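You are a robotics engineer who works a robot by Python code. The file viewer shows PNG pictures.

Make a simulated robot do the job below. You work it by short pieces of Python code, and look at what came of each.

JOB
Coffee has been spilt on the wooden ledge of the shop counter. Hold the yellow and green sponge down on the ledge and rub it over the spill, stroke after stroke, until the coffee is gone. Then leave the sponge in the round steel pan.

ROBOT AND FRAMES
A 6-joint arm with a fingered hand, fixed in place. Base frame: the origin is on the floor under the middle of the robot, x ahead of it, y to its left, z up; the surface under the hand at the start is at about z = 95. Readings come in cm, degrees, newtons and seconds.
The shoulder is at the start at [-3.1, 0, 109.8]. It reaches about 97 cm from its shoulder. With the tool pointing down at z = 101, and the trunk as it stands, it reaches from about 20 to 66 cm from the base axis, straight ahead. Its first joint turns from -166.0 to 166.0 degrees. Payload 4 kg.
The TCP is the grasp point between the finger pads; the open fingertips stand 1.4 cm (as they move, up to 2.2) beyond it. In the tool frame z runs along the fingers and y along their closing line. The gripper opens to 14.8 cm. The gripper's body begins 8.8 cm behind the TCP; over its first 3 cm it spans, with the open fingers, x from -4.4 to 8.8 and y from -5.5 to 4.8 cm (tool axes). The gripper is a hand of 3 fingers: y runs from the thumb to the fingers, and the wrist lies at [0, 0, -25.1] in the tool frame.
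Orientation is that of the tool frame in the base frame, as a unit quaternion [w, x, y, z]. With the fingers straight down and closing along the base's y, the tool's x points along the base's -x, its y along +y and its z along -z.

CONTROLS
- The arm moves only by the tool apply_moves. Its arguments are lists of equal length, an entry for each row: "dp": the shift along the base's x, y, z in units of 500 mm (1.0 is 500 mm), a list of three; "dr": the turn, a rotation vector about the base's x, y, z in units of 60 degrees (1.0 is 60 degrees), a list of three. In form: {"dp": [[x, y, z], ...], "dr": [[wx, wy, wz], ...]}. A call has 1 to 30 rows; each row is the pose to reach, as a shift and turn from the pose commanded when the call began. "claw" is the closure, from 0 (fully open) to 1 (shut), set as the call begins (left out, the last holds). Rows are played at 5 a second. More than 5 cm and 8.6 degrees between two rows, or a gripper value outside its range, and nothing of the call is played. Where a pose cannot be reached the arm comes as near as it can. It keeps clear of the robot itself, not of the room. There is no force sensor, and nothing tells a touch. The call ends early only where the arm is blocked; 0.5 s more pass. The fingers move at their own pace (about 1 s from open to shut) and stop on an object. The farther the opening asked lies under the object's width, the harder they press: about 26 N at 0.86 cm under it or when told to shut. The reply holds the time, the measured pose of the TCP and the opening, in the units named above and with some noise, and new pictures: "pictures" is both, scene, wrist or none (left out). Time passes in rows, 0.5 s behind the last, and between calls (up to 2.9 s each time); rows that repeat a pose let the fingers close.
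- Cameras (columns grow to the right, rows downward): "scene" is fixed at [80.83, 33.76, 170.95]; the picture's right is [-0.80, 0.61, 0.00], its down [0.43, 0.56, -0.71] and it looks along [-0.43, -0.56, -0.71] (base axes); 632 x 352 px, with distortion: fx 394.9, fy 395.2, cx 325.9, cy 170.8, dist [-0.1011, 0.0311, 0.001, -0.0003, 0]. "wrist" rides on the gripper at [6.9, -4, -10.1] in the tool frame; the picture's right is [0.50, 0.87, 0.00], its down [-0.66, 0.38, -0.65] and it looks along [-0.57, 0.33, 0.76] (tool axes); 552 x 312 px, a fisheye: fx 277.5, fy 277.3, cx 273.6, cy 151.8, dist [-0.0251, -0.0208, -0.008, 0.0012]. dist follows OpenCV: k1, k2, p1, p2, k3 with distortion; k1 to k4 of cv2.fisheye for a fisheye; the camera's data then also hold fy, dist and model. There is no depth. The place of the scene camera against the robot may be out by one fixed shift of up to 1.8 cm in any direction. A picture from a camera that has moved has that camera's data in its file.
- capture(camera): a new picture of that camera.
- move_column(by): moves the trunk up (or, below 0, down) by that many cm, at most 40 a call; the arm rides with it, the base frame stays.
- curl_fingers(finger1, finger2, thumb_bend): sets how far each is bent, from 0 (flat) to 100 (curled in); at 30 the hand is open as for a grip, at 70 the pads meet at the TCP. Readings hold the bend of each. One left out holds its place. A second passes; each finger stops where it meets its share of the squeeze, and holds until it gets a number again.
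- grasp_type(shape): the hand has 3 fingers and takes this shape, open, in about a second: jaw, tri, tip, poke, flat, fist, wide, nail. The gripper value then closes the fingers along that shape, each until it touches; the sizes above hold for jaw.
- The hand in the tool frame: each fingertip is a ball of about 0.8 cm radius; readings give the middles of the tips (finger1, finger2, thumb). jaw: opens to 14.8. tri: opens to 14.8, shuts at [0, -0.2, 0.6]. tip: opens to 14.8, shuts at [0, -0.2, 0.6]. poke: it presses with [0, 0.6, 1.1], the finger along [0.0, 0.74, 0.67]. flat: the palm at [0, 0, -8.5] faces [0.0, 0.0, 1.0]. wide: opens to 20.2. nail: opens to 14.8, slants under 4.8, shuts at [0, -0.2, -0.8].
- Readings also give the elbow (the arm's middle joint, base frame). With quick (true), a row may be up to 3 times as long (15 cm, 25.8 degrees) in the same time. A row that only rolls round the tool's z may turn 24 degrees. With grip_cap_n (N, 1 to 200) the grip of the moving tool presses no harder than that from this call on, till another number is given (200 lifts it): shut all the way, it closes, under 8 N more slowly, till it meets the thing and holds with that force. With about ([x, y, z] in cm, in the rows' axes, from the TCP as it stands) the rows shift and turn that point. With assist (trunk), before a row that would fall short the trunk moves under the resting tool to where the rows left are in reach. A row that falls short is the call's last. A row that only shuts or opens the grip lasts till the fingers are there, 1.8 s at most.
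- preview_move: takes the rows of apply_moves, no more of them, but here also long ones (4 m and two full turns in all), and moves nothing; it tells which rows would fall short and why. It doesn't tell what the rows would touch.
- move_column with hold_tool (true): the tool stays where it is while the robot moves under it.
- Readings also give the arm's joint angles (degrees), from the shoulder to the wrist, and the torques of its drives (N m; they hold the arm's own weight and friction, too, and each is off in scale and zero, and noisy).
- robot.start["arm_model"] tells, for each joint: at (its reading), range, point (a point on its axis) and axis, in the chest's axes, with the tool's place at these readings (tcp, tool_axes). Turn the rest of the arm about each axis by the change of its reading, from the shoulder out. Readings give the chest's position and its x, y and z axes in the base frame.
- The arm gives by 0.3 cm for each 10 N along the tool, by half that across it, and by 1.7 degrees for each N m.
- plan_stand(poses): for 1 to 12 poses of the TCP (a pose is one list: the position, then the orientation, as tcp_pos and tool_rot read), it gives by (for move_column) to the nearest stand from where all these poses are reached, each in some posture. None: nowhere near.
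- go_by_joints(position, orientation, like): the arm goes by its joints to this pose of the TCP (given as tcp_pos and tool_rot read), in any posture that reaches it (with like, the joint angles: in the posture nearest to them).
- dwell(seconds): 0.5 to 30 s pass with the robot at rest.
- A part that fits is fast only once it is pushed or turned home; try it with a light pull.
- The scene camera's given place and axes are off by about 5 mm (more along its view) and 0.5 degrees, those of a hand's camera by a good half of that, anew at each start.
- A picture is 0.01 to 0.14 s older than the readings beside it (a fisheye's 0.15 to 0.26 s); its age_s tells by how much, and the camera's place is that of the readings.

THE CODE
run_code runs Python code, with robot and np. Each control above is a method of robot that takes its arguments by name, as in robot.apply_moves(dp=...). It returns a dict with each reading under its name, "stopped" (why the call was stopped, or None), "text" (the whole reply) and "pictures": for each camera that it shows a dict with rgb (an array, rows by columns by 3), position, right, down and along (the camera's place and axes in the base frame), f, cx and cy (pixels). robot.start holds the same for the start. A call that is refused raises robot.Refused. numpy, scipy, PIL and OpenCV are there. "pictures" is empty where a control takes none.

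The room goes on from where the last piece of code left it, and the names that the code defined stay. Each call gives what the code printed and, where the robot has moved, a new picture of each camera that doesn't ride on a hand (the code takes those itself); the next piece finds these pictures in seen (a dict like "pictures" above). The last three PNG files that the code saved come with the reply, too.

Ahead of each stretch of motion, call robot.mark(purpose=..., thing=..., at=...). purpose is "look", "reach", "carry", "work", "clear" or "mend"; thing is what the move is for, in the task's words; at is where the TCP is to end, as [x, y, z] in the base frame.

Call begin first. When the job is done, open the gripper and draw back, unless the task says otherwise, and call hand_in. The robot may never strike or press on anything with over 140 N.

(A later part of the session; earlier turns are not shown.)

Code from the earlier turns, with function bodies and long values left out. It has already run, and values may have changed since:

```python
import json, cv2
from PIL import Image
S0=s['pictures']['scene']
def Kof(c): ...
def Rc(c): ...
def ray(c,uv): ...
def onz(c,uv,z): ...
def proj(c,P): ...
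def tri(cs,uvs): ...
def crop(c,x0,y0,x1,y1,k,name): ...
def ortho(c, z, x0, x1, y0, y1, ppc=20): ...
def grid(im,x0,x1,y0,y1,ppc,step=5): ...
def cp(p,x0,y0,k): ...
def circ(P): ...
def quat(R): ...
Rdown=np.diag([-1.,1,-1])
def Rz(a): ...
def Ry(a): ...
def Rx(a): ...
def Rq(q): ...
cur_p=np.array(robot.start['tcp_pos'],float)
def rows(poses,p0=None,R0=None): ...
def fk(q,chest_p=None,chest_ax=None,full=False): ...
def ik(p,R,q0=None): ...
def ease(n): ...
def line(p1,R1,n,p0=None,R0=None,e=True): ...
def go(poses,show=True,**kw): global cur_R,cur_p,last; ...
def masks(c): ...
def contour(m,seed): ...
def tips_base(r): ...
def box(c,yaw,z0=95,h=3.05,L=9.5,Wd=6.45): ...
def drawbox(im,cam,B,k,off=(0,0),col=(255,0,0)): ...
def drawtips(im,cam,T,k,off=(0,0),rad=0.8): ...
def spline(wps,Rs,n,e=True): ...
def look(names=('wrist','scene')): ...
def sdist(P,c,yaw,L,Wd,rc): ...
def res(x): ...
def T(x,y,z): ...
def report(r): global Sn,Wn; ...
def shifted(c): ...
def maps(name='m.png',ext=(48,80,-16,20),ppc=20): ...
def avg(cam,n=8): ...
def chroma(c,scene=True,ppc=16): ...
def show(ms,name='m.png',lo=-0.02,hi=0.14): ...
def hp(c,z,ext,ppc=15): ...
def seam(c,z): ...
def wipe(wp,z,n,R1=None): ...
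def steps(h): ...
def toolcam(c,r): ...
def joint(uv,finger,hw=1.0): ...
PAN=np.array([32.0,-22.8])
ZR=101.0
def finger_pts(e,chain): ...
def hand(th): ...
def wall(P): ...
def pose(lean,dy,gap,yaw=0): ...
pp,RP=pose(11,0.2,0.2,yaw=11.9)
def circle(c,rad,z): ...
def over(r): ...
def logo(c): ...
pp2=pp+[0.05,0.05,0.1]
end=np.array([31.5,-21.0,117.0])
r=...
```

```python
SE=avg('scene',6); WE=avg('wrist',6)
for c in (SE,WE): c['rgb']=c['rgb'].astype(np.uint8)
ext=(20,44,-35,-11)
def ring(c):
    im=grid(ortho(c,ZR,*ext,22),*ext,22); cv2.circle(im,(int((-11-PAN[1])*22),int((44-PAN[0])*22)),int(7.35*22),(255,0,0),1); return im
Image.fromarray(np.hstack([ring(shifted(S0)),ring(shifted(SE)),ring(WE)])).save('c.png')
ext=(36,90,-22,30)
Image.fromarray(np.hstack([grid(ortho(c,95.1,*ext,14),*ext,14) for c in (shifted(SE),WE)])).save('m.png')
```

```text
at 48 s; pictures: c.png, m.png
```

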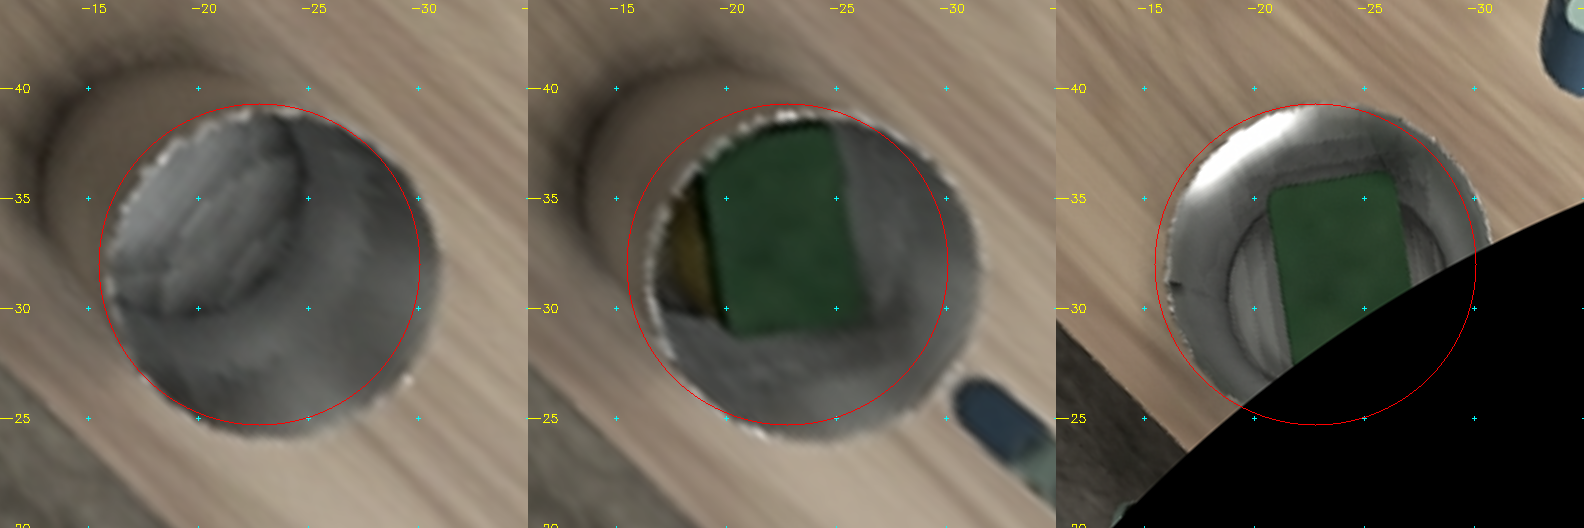

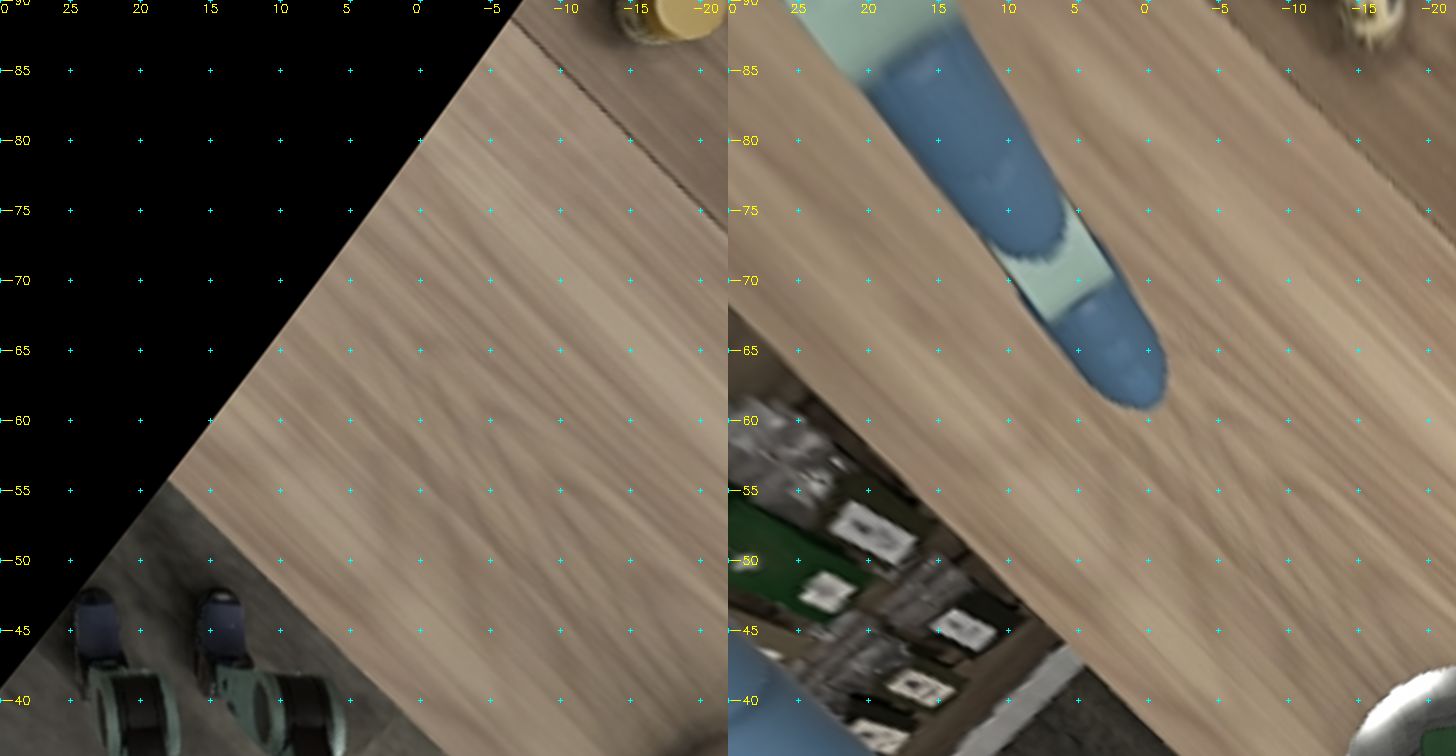

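Request:
hand_in()

```text
Handed in.
```

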